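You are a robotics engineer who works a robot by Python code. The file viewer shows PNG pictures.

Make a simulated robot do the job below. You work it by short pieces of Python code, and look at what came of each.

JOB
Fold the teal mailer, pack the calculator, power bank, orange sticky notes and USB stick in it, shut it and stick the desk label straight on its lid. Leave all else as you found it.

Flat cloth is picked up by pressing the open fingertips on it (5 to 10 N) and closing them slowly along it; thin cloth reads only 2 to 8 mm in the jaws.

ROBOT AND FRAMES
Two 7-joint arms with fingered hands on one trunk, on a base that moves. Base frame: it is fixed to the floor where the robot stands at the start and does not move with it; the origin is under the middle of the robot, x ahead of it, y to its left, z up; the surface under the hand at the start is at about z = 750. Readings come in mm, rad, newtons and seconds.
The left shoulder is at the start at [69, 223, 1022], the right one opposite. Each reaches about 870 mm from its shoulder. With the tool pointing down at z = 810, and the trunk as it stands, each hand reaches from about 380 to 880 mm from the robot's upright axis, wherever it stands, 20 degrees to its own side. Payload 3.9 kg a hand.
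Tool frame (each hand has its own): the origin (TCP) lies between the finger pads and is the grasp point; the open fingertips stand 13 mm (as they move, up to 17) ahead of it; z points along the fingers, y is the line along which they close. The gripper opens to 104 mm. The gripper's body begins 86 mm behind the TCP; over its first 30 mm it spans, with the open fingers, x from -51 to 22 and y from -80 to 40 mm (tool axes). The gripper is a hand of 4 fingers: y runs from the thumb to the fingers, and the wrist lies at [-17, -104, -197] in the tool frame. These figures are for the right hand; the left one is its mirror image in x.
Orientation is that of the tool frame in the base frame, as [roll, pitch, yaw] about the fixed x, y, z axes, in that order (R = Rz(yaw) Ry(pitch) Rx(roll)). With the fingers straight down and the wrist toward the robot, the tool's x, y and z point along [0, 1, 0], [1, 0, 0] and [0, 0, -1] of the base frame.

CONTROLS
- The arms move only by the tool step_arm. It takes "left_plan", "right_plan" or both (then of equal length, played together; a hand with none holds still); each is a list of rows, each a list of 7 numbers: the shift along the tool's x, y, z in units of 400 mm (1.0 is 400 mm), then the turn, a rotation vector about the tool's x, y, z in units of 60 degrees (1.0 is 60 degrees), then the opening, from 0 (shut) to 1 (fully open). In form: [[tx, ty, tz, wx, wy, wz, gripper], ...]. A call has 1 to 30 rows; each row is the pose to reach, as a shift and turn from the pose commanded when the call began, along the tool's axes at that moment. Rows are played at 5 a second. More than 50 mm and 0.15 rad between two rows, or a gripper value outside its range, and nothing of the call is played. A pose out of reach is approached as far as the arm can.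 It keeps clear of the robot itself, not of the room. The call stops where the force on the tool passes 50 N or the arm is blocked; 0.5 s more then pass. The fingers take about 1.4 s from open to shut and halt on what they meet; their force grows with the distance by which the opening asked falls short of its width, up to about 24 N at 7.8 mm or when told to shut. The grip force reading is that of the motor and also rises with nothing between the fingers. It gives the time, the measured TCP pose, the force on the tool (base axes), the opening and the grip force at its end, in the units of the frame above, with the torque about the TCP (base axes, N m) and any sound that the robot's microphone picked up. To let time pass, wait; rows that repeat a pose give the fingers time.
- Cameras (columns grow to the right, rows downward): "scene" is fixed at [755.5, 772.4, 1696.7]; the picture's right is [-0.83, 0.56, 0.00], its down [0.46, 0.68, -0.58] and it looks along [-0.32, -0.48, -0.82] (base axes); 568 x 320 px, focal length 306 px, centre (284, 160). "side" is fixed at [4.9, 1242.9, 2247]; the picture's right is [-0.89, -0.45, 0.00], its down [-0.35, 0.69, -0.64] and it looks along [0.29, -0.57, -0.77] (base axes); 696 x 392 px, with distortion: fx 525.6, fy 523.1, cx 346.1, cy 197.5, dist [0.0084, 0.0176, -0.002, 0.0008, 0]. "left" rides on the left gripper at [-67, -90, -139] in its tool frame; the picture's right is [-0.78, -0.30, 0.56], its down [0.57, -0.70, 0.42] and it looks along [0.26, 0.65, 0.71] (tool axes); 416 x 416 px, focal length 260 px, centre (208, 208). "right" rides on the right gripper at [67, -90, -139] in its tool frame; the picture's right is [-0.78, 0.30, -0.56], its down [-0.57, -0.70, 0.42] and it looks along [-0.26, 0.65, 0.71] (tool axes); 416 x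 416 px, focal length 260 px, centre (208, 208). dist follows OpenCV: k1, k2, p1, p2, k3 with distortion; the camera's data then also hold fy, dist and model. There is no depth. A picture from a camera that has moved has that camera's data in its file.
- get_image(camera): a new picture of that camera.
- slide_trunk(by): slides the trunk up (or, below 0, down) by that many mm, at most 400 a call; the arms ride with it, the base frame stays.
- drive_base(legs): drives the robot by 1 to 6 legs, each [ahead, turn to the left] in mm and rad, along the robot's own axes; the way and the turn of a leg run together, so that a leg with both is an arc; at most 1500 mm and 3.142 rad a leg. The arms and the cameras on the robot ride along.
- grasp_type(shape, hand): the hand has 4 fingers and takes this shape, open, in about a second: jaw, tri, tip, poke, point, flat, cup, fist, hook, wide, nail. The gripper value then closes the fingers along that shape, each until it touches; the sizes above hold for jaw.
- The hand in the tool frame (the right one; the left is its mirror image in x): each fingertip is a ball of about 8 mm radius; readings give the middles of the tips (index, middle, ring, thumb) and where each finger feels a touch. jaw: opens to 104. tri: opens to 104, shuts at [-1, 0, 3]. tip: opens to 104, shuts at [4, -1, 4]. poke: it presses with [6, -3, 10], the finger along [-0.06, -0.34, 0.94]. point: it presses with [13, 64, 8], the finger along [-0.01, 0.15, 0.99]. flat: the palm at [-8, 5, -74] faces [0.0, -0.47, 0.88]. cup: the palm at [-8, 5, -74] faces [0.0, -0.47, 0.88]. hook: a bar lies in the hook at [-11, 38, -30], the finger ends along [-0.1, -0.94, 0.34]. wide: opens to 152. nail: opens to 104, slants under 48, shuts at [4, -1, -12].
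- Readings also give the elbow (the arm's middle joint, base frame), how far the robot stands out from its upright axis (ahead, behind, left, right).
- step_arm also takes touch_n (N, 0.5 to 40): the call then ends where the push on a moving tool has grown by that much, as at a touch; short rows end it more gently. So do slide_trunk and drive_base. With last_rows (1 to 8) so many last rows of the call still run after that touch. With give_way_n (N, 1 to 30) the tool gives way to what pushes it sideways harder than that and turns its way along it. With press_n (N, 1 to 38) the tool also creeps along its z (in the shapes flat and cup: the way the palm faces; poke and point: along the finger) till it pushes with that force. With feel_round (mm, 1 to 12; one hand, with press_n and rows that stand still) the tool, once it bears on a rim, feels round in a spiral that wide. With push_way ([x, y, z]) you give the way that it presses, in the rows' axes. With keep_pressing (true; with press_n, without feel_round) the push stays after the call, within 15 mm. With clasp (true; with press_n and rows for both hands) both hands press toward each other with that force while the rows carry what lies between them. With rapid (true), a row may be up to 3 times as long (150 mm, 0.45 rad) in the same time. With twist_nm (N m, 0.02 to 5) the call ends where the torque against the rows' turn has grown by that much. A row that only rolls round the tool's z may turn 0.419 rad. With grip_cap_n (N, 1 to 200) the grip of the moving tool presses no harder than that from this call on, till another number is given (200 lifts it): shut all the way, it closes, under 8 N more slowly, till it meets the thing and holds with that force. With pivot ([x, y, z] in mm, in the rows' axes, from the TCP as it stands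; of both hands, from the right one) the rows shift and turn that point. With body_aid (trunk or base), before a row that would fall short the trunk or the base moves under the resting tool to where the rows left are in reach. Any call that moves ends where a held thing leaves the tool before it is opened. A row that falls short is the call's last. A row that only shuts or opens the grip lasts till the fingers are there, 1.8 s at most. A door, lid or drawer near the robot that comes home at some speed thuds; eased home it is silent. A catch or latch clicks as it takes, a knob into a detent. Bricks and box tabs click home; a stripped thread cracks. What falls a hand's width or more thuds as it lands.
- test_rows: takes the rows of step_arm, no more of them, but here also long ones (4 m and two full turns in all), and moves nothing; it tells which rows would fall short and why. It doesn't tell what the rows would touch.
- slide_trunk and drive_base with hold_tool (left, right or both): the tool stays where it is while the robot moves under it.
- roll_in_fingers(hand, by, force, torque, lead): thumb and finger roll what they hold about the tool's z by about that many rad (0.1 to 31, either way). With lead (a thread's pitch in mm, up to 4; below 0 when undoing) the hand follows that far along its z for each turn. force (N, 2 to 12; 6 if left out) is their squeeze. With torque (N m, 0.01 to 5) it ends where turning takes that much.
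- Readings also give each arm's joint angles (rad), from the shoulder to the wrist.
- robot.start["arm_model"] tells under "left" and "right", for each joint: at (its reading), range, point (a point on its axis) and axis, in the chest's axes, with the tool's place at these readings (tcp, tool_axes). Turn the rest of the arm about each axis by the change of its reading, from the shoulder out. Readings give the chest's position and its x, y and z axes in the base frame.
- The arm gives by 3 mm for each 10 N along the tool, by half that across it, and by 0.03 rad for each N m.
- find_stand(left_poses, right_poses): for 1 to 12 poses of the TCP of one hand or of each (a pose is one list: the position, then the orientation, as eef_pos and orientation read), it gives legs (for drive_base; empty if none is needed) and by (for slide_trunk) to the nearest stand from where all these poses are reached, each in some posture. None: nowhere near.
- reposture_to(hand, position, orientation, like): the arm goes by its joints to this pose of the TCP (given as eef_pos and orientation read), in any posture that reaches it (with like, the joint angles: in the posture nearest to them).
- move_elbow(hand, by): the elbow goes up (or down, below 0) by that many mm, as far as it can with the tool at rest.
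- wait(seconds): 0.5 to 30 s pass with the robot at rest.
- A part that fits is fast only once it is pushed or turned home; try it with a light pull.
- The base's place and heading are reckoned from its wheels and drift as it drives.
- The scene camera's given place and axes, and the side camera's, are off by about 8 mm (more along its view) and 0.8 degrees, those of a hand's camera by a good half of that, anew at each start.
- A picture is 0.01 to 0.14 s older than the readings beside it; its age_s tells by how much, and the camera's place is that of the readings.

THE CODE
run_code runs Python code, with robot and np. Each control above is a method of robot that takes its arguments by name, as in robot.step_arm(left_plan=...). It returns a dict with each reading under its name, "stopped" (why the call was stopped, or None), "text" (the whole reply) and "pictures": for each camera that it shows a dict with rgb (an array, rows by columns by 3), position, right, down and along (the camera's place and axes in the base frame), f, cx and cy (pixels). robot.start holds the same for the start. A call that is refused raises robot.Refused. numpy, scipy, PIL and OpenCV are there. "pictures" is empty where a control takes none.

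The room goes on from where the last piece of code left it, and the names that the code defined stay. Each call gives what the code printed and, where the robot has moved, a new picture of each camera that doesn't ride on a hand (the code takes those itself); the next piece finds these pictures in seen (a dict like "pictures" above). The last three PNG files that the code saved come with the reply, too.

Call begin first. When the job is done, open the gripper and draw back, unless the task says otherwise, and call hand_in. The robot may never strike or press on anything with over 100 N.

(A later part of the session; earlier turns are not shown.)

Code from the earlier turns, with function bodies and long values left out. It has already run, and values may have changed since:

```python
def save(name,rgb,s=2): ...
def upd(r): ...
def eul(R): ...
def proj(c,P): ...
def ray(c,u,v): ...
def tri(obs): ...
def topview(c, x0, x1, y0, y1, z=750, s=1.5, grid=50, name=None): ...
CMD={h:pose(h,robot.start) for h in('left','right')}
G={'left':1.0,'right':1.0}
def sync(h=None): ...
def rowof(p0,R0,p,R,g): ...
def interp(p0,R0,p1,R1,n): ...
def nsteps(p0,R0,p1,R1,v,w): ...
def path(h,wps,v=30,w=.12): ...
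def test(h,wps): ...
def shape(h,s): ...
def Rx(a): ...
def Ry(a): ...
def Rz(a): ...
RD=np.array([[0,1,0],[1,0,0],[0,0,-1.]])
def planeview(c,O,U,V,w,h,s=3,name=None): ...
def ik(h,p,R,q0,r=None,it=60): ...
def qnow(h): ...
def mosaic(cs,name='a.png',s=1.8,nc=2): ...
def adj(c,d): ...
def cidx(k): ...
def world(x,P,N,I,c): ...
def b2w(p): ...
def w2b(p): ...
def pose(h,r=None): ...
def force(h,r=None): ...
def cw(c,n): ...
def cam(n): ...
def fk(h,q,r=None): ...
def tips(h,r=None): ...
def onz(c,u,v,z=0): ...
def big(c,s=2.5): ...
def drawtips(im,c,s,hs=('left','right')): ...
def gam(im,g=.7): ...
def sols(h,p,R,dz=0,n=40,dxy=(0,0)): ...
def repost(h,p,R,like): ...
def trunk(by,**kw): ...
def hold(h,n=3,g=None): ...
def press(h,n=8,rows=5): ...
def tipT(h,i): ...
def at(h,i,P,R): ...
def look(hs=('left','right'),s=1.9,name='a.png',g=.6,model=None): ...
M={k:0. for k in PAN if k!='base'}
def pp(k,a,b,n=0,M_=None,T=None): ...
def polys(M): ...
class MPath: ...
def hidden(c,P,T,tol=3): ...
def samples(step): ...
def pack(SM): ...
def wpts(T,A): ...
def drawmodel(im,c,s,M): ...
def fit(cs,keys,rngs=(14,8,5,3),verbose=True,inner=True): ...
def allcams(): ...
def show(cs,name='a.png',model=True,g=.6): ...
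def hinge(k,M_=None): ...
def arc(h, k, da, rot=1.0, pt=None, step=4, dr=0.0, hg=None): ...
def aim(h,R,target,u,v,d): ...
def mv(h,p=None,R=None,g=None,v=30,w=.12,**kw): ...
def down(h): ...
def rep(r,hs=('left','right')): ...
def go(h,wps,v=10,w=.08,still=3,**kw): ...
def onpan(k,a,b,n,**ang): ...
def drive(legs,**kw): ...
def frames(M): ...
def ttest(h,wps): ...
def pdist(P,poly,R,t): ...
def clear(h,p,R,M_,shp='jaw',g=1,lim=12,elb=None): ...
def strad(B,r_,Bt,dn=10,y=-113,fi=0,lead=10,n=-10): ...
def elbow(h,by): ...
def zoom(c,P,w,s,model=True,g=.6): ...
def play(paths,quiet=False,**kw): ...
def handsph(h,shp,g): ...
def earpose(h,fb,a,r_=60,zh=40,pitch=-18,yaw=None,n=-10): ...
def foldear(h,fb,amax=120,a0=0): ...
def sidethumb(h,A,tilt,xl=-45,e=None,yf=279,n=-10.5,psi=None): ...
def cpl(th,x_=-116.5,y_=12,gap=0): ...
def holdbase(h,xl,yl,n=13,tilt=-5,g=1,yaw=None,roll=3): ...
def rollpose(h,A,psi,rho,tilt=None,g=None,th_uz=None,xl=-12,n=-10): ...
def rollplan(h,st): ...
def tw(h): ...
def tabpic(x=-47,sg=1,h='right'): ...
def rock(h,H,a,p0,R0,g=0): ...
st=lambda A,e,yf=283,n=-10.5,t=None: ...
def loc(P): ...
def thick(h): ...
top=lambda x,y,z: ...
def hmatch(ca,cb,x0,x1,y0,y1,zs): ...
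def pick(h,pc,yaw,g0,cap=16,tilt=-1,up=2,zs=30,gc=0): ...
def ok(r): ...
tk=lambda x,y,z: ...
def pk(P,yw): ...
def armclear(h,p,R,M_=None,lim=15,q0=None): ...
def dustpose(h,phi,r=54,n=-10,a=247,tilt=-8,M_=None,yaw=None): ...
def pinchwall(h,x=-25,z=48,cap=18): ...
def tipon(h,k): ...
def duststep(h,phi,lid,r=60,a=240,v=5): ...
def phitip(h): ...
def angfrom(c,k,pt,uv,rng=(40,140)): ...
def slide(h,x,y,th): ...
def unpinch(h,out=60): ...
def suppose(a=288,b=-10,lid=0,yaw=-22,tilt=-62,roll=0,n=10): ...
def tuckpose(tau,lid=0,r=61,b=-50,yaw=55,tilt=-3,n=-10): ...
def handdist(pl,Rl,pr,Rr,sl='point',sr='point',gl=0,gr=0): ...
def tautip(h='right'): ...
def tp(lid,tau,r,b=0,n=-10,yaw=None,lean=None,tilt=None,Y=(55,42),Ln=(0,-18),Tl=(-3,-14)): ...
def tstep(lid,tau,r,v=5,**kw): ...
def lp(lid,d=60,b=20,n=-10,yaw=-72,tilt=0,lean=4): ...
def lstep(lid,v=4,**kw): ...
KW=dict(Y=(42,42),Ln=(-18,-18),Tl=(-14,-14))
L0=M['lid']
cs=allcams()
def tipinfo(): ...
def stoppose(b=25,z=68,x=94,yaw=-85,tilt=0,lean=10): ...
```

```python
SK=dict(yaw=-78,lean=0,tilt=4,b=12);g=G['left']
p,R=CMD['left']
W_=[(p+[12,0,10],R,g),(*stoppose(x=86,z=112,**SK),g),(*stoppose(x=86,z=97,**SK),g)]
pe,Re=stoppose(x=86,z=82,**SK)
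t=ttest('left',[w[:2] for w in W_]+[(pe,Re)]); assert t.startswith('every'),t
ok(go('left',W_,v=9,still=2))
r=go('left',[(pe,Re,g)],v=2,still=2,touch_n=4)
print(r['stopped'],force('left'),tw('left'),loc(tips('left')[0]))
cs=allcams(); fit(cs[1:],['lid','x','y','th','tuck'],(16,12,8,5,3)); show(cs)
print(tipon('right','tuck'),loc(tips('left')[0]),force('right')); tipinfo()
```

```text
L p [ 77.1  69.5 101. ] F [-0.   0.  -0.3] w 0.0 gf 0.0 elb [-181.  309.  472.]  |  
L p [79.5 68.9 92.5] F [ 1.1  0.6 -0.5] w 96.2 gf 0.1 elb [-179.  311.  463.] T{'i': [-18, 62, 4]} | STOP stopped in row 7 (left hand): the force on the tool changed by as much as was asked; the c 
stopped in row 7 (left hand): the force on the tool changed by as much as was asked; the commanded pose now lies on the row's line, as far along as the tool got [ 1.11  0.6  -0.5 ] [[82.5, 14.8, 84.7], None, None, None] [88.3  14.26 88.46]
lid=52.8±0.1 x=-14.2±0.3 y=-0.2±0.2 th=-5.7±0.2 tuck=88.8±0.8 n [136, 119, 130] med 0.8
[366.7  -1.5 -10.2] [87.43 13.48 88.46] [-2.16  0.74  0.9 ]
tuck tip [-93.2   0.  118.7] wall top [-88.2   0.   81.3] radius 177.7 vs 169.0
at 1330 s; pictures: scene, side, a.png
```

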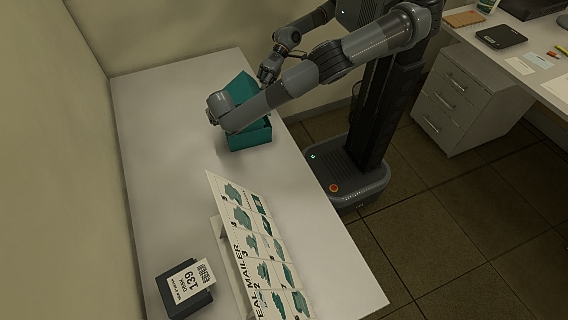

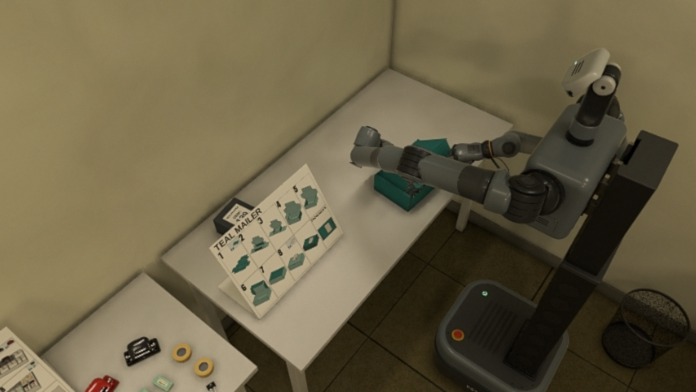

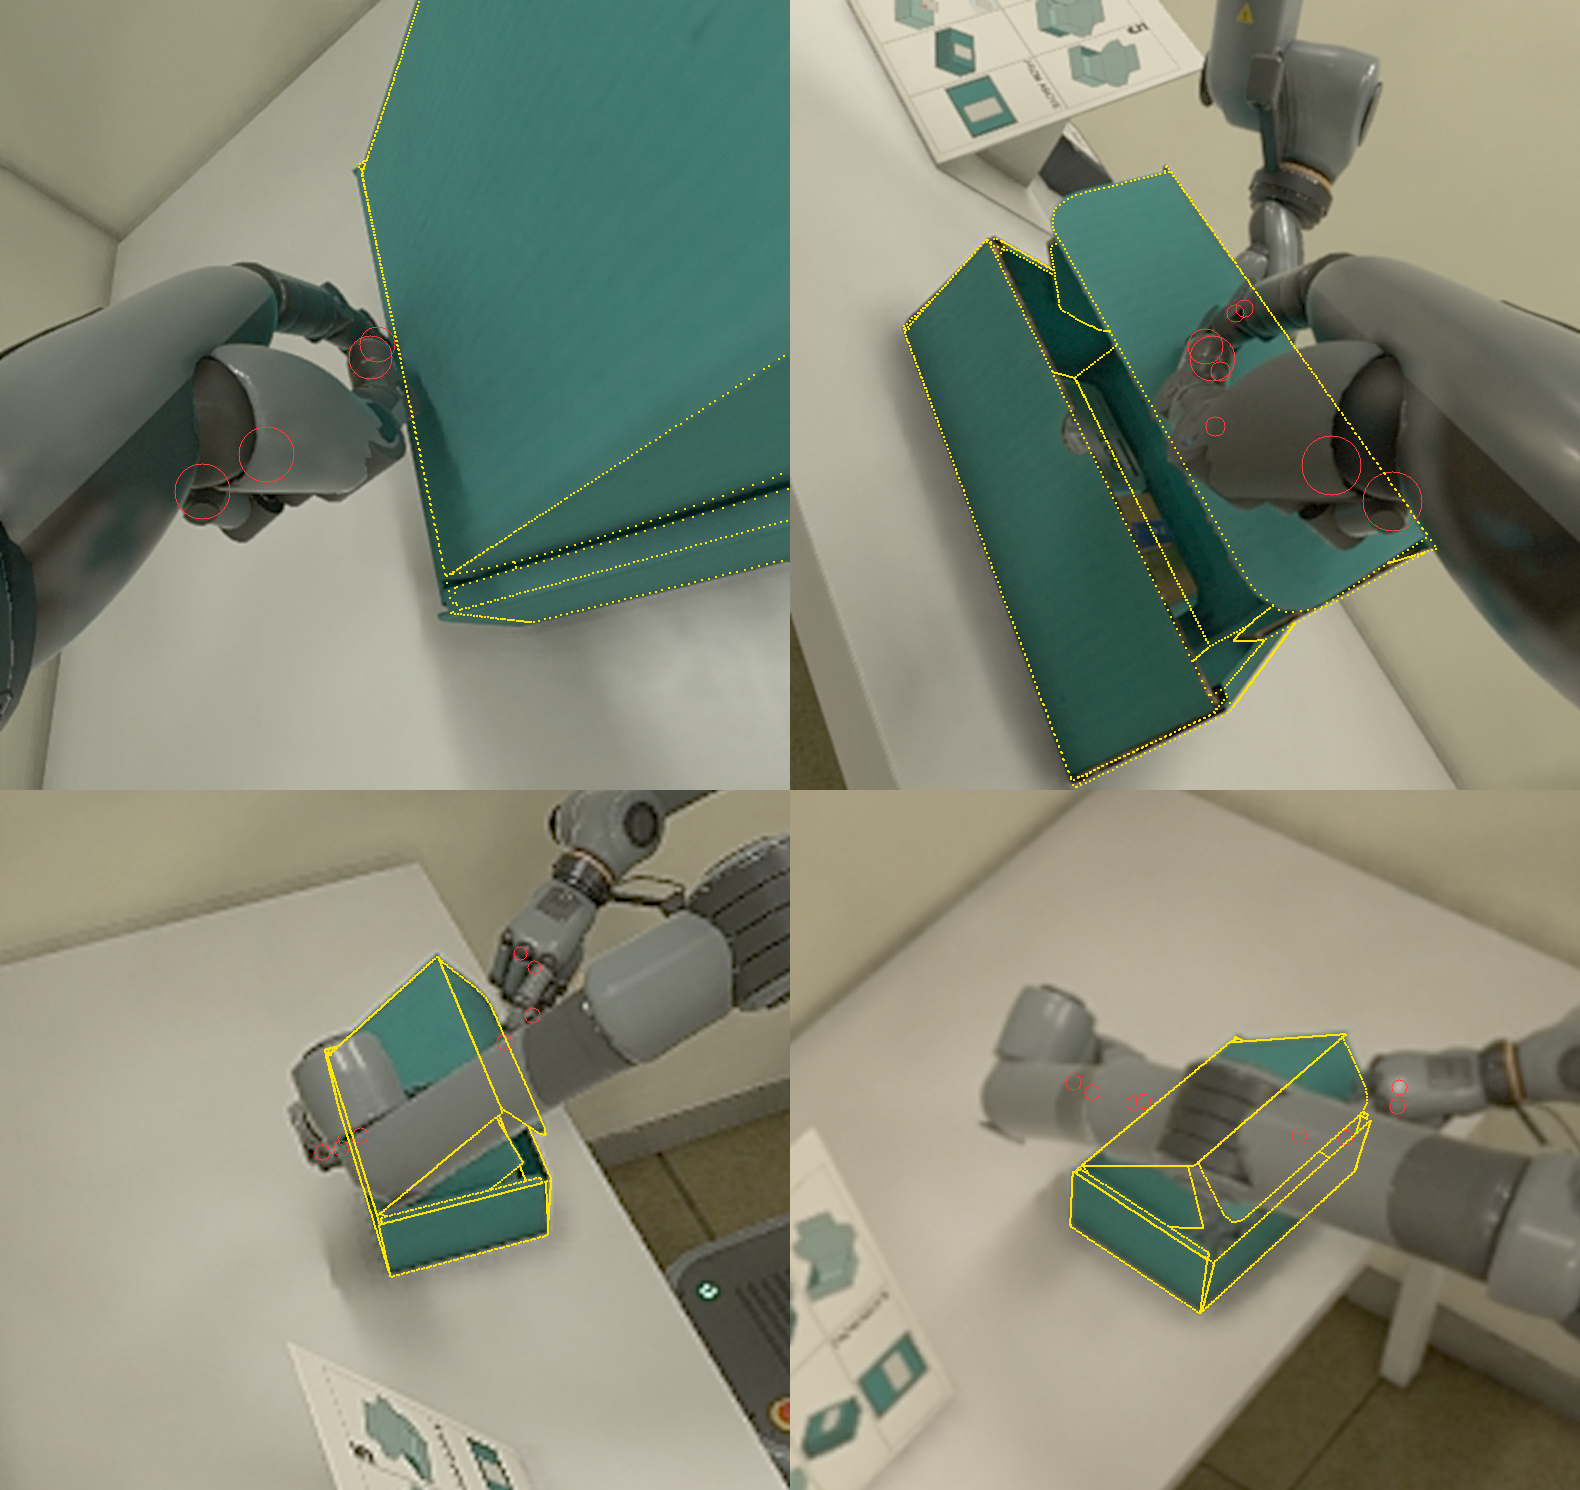

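```python
p,R=CMD['left']; ok(go('left',[(p+[0,0,-3.5],R,G['left'])],v=2,still=2))
for lid,tau in ((53,97),(54,105)): tstep(lid,tau,43,**KW); print('   left',force('left').round(1))
cs=allcams(); fit(cs[1:],['lid','x','y','th','tuck'],(16,12,8,5,3)); show(cs)
print(tipon('right','tuck'),loc(tips('left')[0]),force('right')); tipinfo()
```

```text
L p [78.5 70.  91.2] F [1.1 1.5 6. ] w 0.0 gf 0.0 elb [-179.  312.  460.] T{'i': [-18, 66, 5]} |  
53 97 [-3.2  1.   2.4] [[-71.9, 3.3, 142.9]] None
   left [1.5 0.8 5.5]
54 105 [-2.7 -0.6  2.4] [[-67.6, 3.1, 136.3]] None
   left [1.8 0.1 5.2]
lid=55.2±0.1 x=-14.5±0.2 y=-1.2±0.2 th=-5.8±0.1 tuck=99.7±0.6 n [123, 126, 142] med 0.31
[365.    1.5  -7.5] [85.69 15.21 88.28] [-2.74 -0.58  2.4 ]
tuck tip [-82.2   0.  104.4] wall top [-88.2  -0.   81.3] radius 164.5 vs 169.0
at 1333 s; pictures: scene, side, a.png
```

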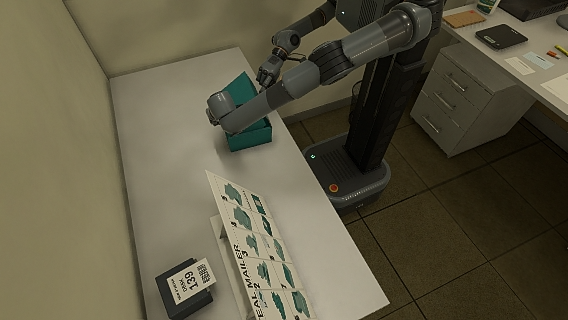

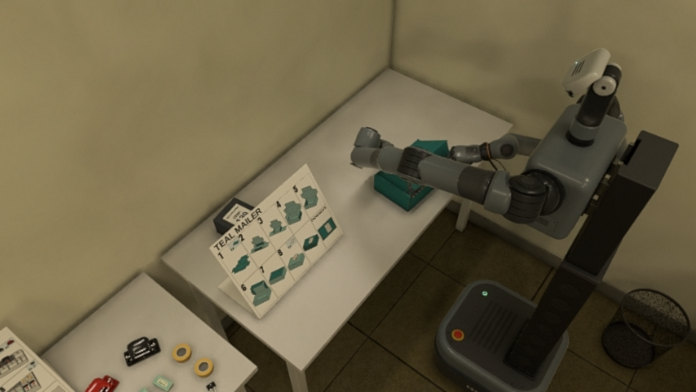

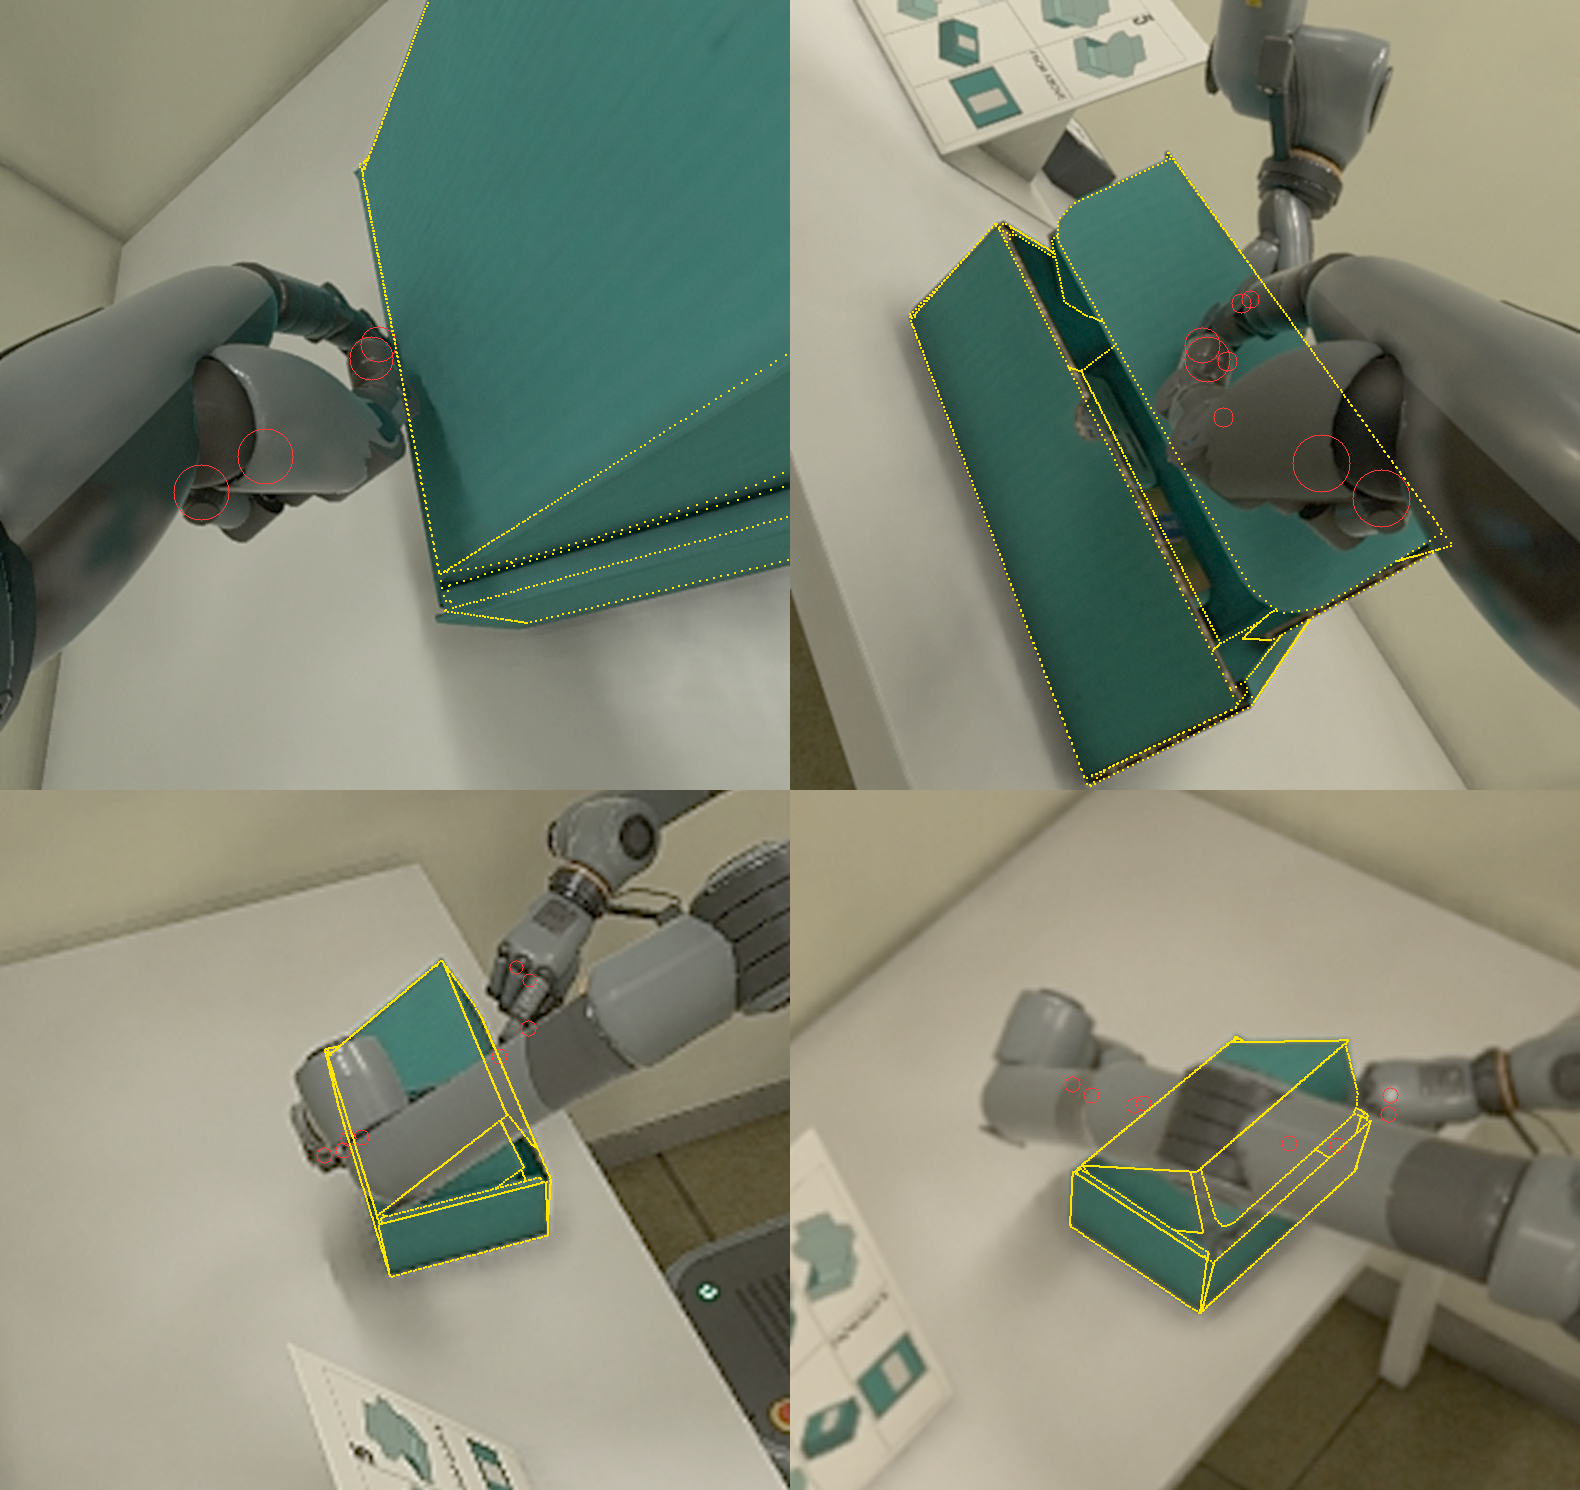

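```python
for lid,tau in ((56,108),(61,108)): tstep(lid,tau,43,v=4,**KW); print('   left',force('left').round(1))
M.update(lid=62,tuck=103)
cs=allcams(); fit(cs[1:],['lid','x','y','th','tuck'],(12,8,5,3)); show(cs)
print(tipon('right','tuck'),loc(tips('left')[0]),force('right')); tipinfo()
save('b.png',gam(cs[1]['rgb'],.6),2.5)
```

```text
56 108 [-2.9  1.4  2. ] [[-68.2, 4.3, 130.1]] None
   left [1.6 1.3 4.8]
61 108 [-2.8  1.7  2.1] [[-71.0, 3.8, 116.0]] None
   left [1.6 0.2 5.5]
lid=62.1±0.1 x=-14.6±0.2 y=-1.7±0.2 th=-5.9±0.1 tuck=103.6±0.7 n [124, 132, 151] med 0.33
[364.1   2.7  -8.7] [85.73 16.18 88.28] [-2.84  1.74  2.1 ]
tuck tip [-78.9   0.   83.3] wall top [-88.2   0.   81.3] radius 159.7 vs 169.0
at 1335 s; pictures: scene, side, a.png, b.png
```

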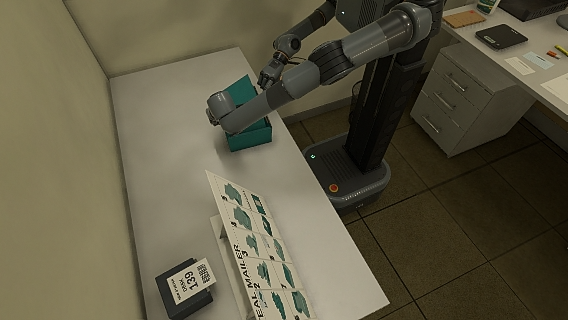

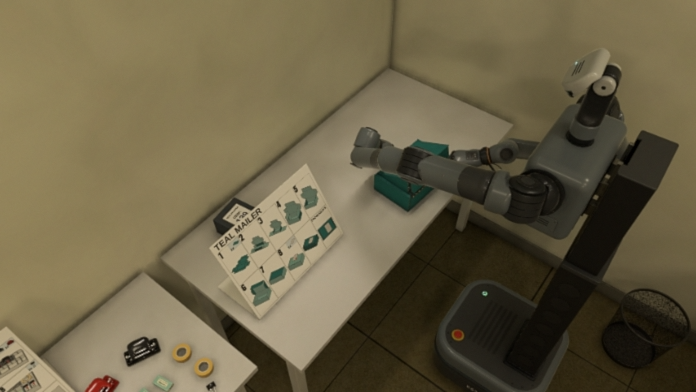

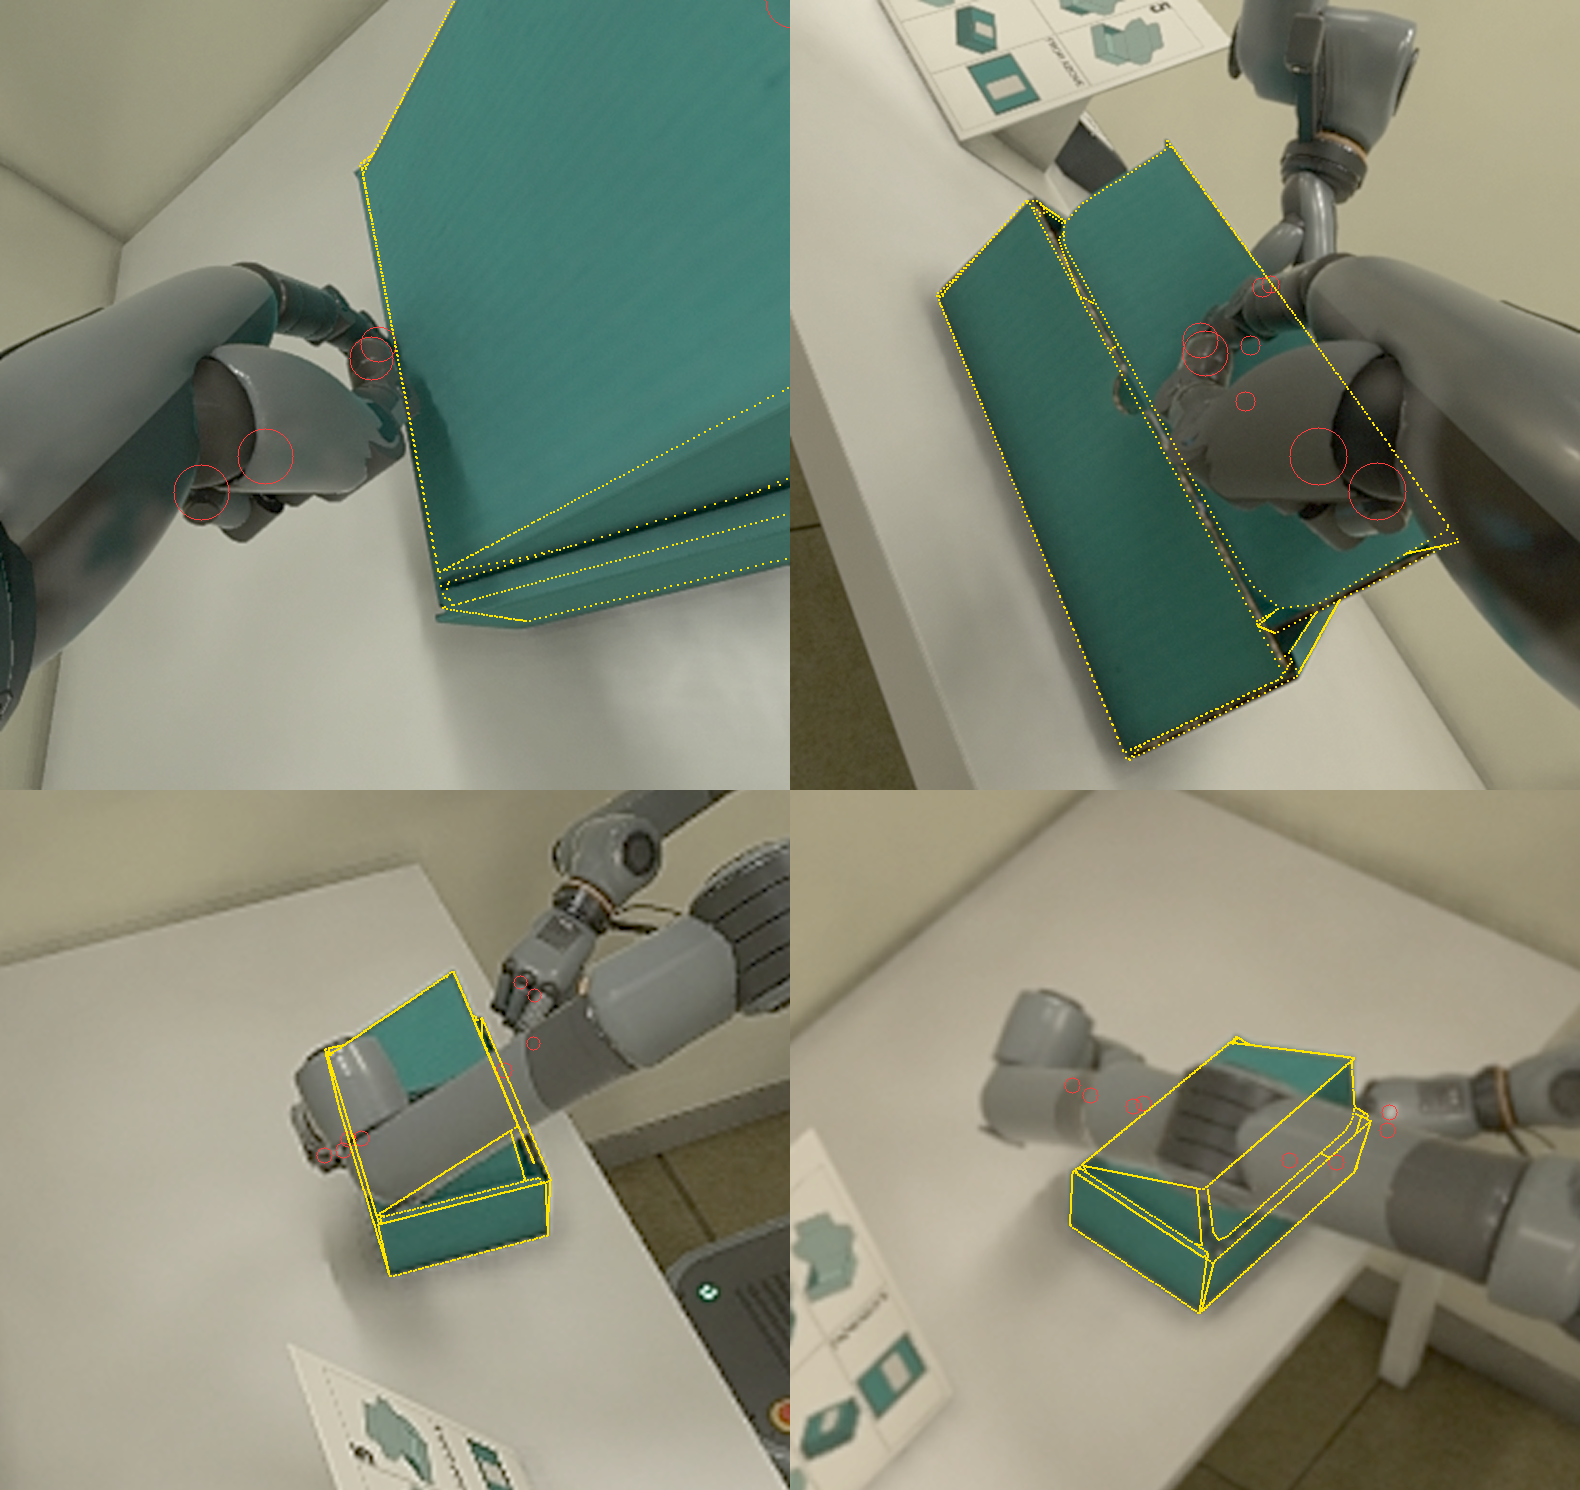

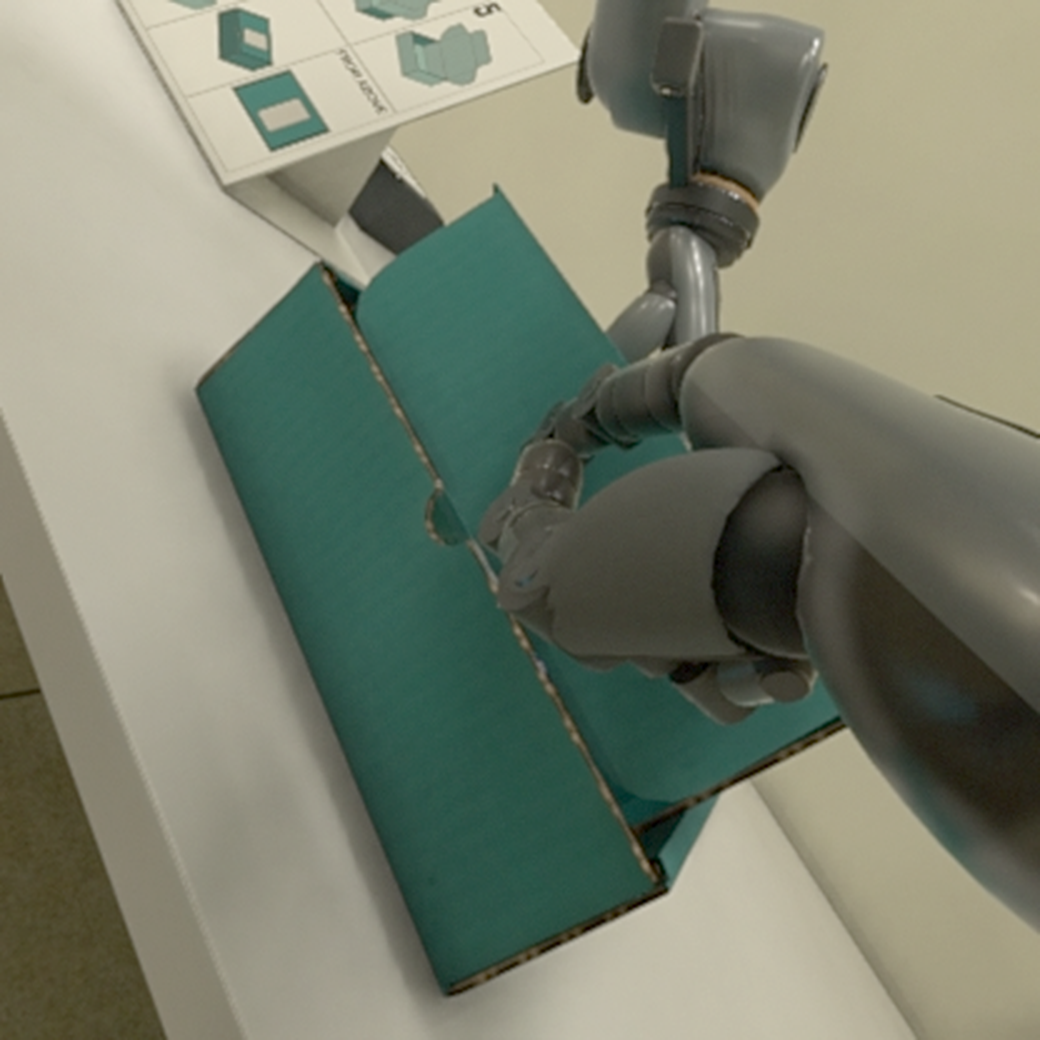

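```python
for lid,tau in ((66,107),(70.5,105)):
    print(clear('right',*tp(lid,tau,43,**KW)[:2],{**M,'lid':lid+1,'tuck':101},'point',lim=10))
    tstep(lid,tau,43,v=4,**KW); print('   left',force('left').round(1))
M.update(lid=71,tuck=101)
cs=allcams(); fit(cs[1:],['lid','x','y','th','tuck'],(12,8,5,3)); show(cs)
print(tipon('right','tuck'),loc(tips('right')[0]),force('right')); tipinfo()
```

```text
tuck:itip=-5 tuck:rpip=8 tuck:idip=9
66 107 [-2.5 -0.9  1. ] [[-73.7, 3.4, 102.0]] None
   left [0.3 0.2 4.9]
F:itip=1 tuck:itip=-3 tuck:rpip=8 tuck:idip=9
70.5 105 [-2.8  0.9  0.7] [[-76.4, 4.6, 90.6]] None
   left [ 1.1 -0.   4.2]
lid=68.9±0.1 x=-15.0±0.2 y=-1.1±0.2 th=-6.0±0.1 tuck=104.4±0.8 n [96, 132, 149] med 0.33
[371.2  -0.  -11.1] [-85.24  -0.01  91.19] [-2.8   0.93  0.7 ]
tuck tip [-76.8   0.   64.4] wall top [-88.2  -0.   81.3] radius 158.6 vs 169.0
at 1338 s; pictures: scene, side, a.png
```

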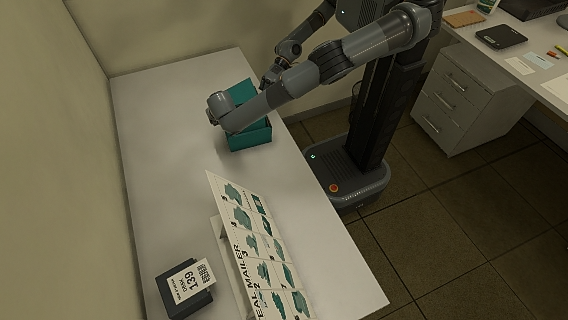

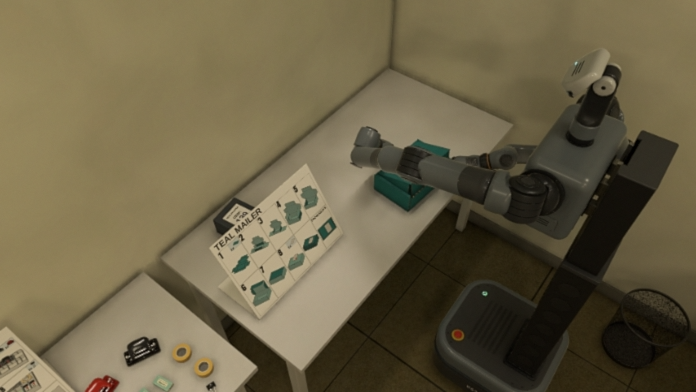

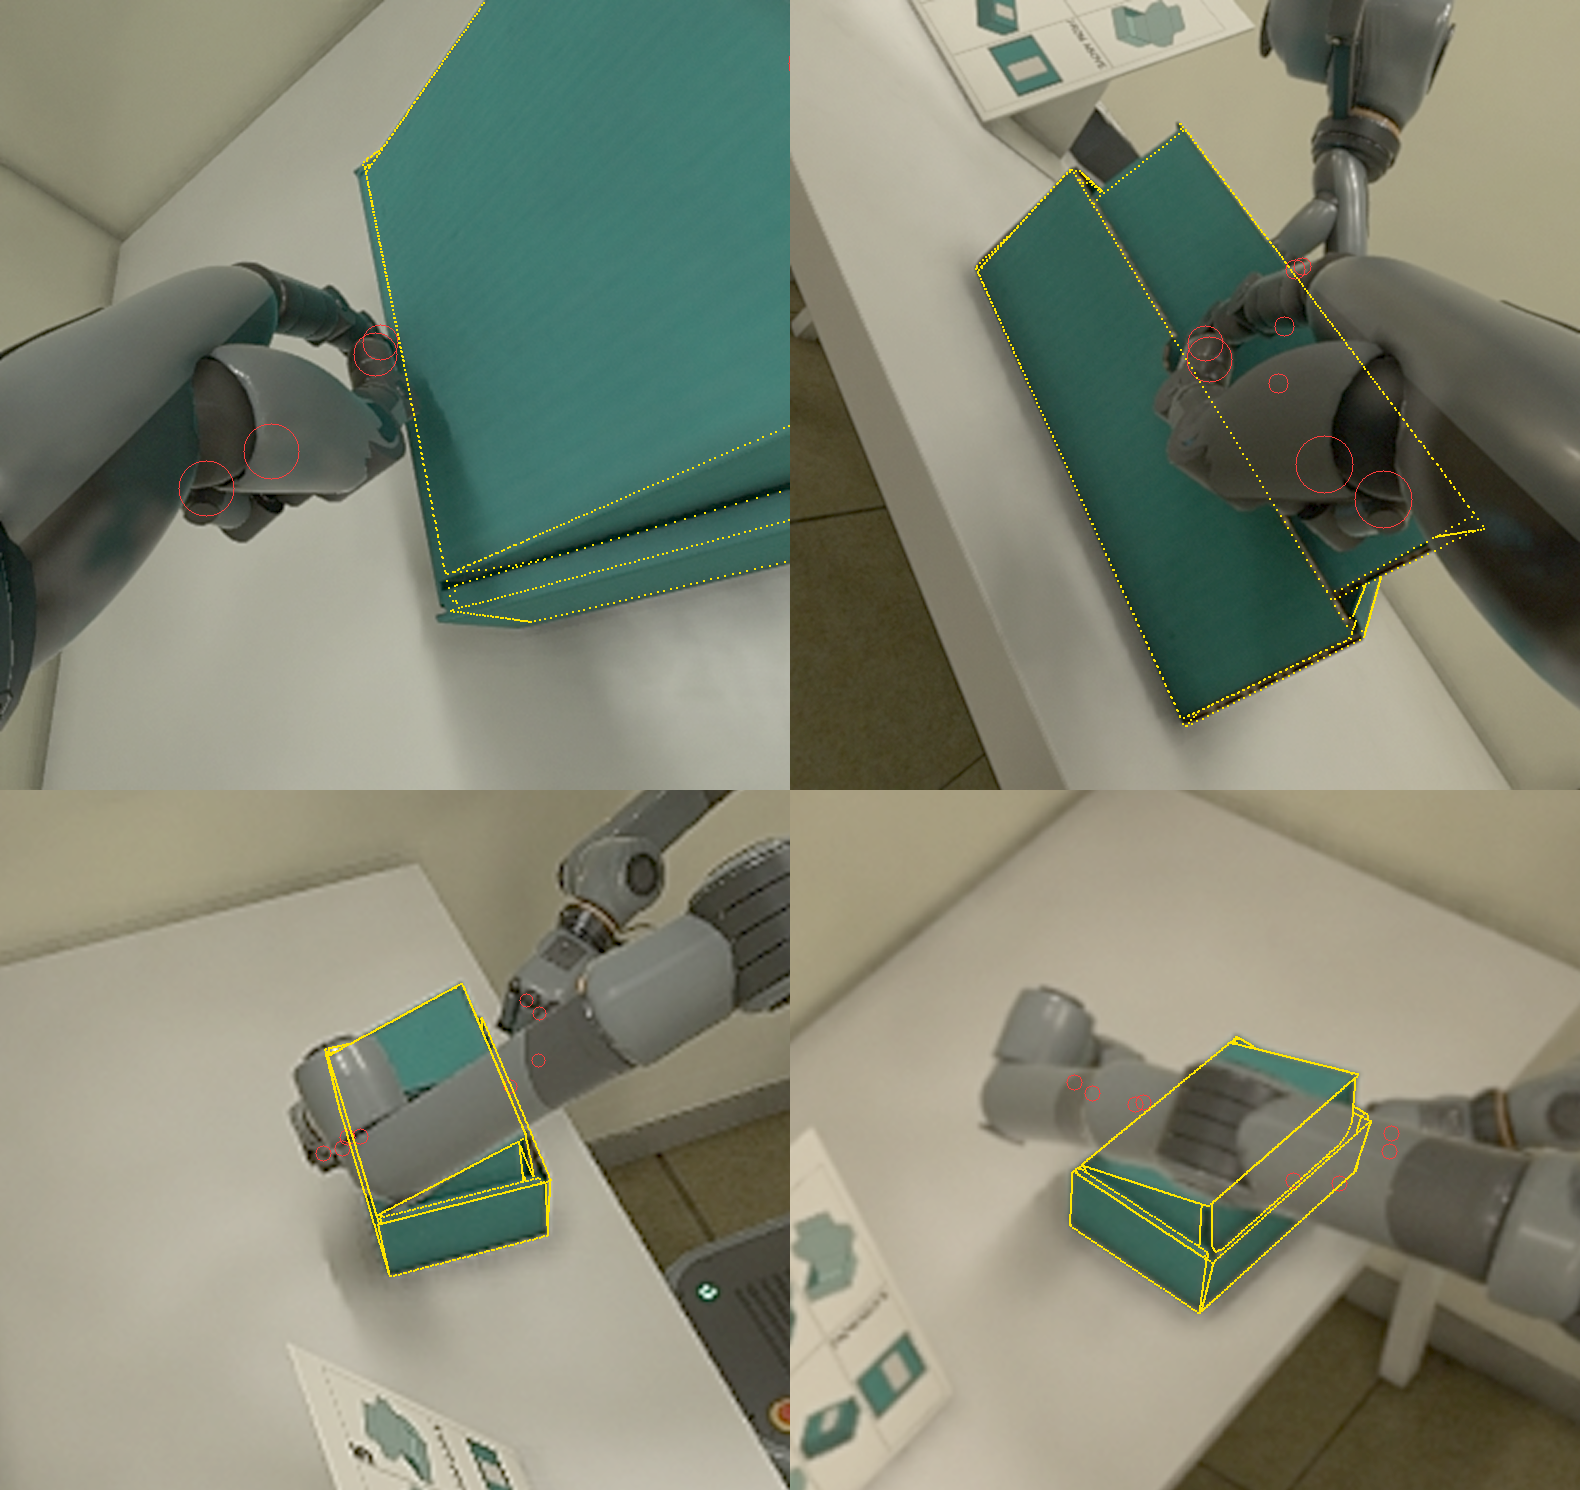

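```python
g=G['left'];p,R=CMD['left']
LK=dict(yaw=-72,lean=0,d=135,b=15)
W_=[(p+[4,0,22],R,g),(*lp(69,n=-40,**{**LK,'d':60})[:2],g),(*lp(69,n=-22,**LK)[:2],g)]
pe,Re,Mk=lp(70.5,**LK)
for w in W_+[(pe,Re)]: print(clear('left',w[0],w[1],M,'point',lim=8),handdist(w[0],w[1],*pose('right')))
t=ttest('left',[w[:2] for w in W_]+[(pe,Re),lp(89,**LK)[:2]]); assert t.startswith('every'),t
ok(go('left',W_,v=12,still=1)); lstep(71)
p,R=CMD['right']; g=G['right']
W_=[(p+[-12,0,3],R,g),(p+[-35,-15,25],R,g),(p+[-35,-90,70],R,g)]
t=ttest('right',[w[:2] for w in W_]); assert t.startswith('every'),t
ok(go('right',W_,v=7)); M['tuck']=97
cs=allcams(); fit(cs[1:],['lid','x','y','th','tuck'],(12,8,5,3)); show(cs); tipinfo(); print(force('left'))
```

```text
('ttip', 'itip', 155)
 ('itip', 'itip', 115)
 ('itip', 'idip', 57)
lid:itip=-4 lid:t1=7 tuck:t1=7 ('itip', 'itip', 43)
L p [-52.9  82.9 149.8] F [-0.4  0.2  0.6] w 0.0 gf 0.1 elb [-210.  410.  567.]  |  
L 71 [-0.   0.7  0.4] [[-48.2, 16.2, 127.0]] None
R p [-167.7 -129.4  134.8] F [-0.  -0.4 -0. ] w 96.0 gf 0.0 elb [-590. -406.  384.]  |  
lid=71.3±0.1 x=-9.8±0.2 y=-1.7±0.2 th=-6.3±0.1 tuck=98.4±1.5 n [99, 242, 136] med 0.33
tuck tip [-83.6   0.   58.5] wall top [-88.2  -0.   81.3] radius 166.2 vs 169.0
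[0.15 0.33 2.1 ]
at 1348 s; pictures: scene, side, a.png
```

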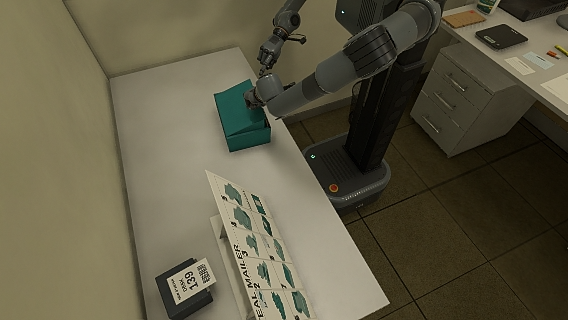

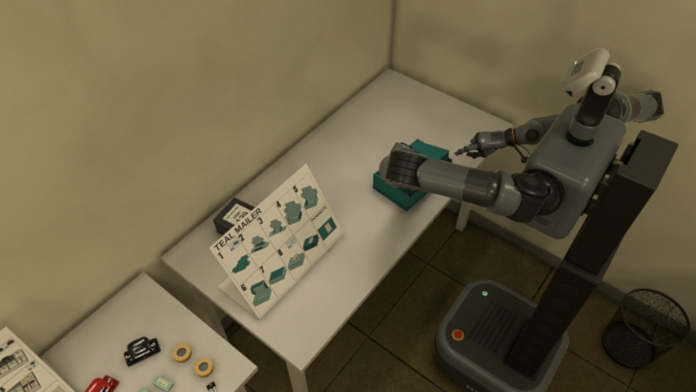

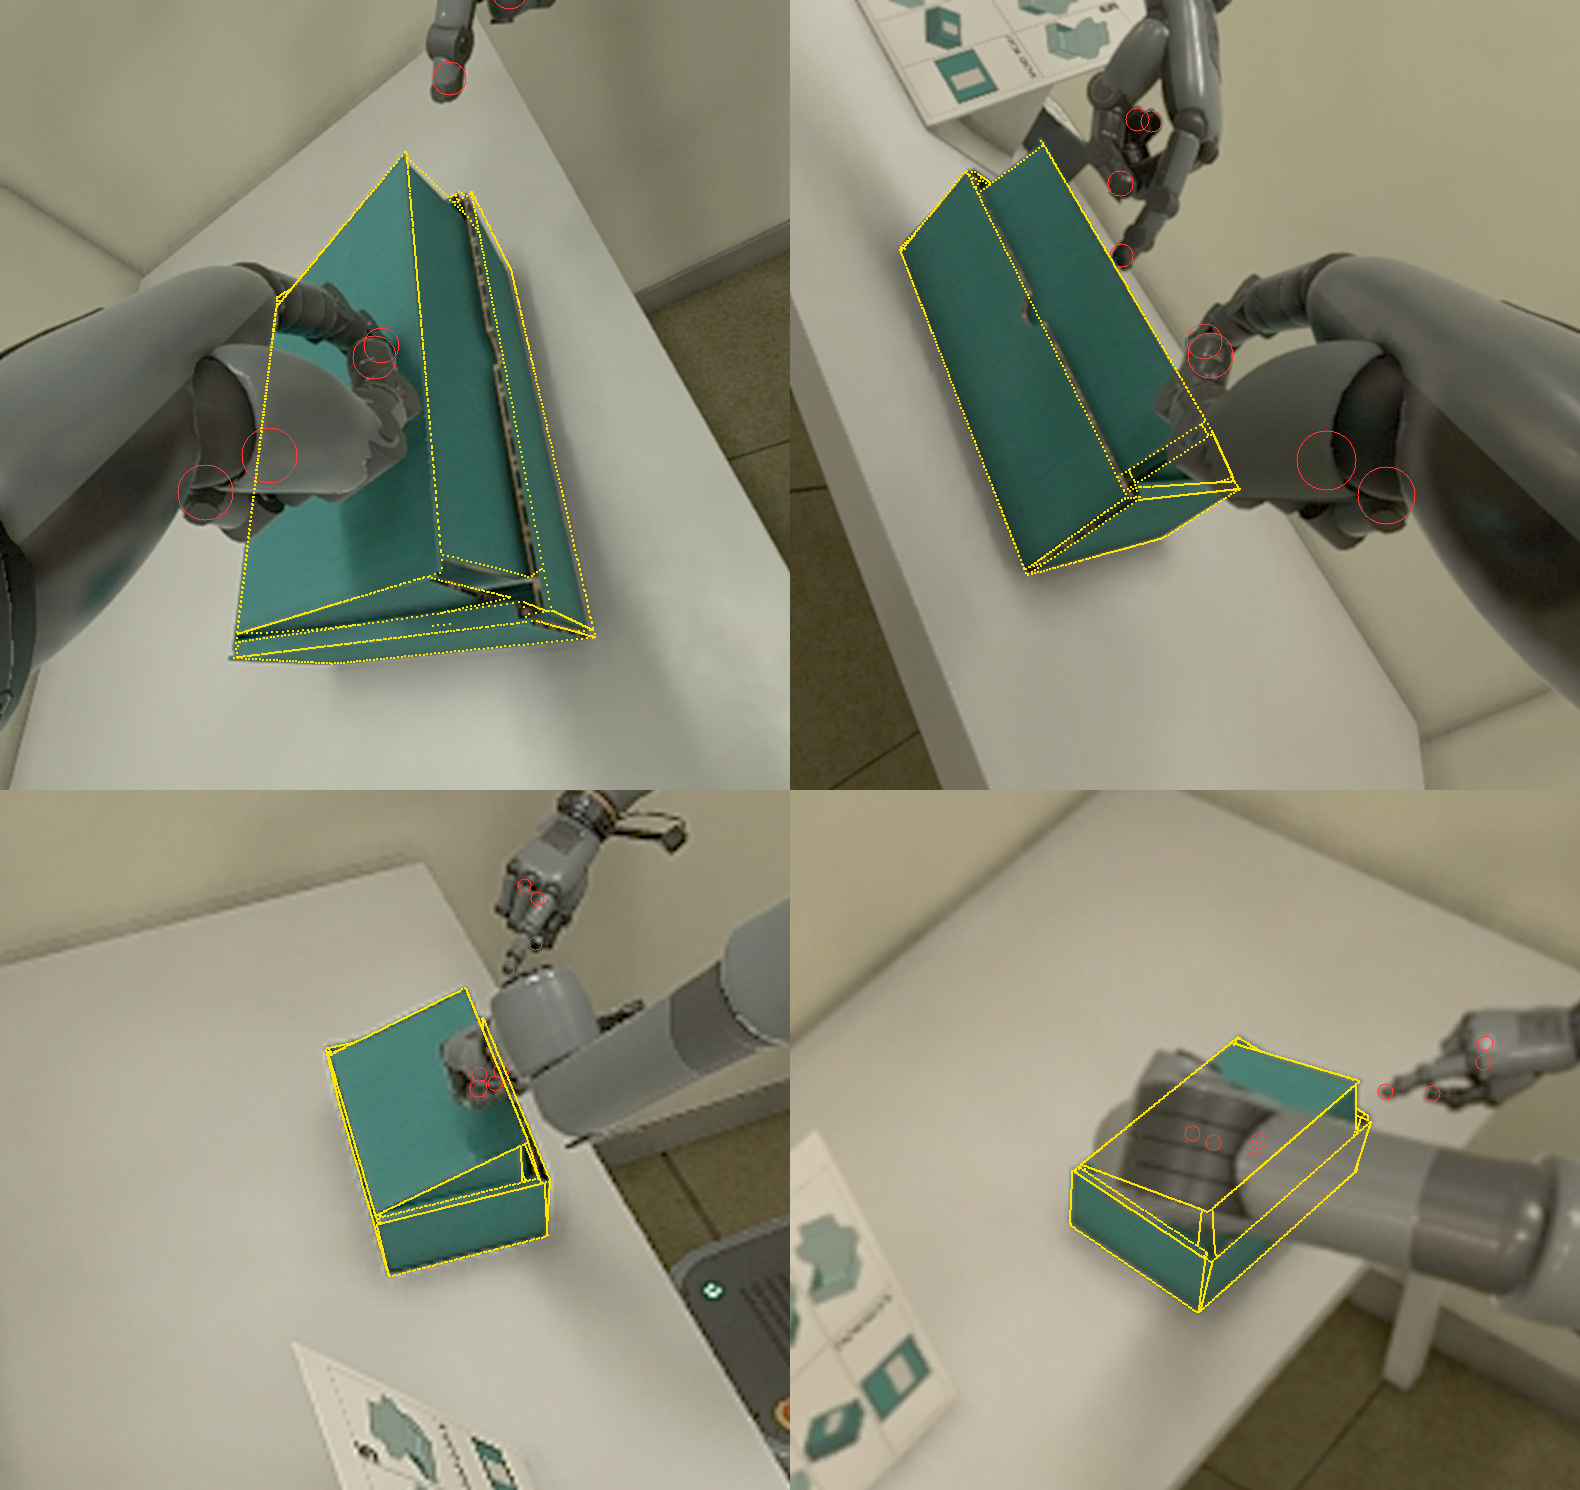

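```python
LK['d']=139
for lid in (76,81,85,88,90):
    lstep(lid,v=3)
    if force('left')[2]>14: break
M['tuck']=90
cs=allcams(); fit(cs[1:],['lid','x','y','th','F'],(12,8,5,3)); show(cs); print(force('left'),loc(tips('left')[0]))
```

```text
L 76 [0.4 0.4 1.8] [[-55.9, 13.7, 116.1]] None
L 81 [-0.1 -0.2  2. ] [[-57.6, 16.1, 105.4]] None
L 85 [0.3 0.2 0.9] [[-58.8, 17.2, 94.8]] None
L 88 [0.5 1.  0.3] [[-59.2, 14.6, 87.1]] None
L 90 [0.5 0.1 0.3] [[-59.8, 16.3, 81.3]] None
lid=82.8±0.4 x=-9.6±0.2 y=-1.6±0.2 th=-6.3±0.1 F=84.9±0.3 n [108, 239, 133] med 0.37
[0.49 0.09 0.3 ] [-60.21  15.3   88.81]
at 1355 s; pictures: scene, side, a.png
```

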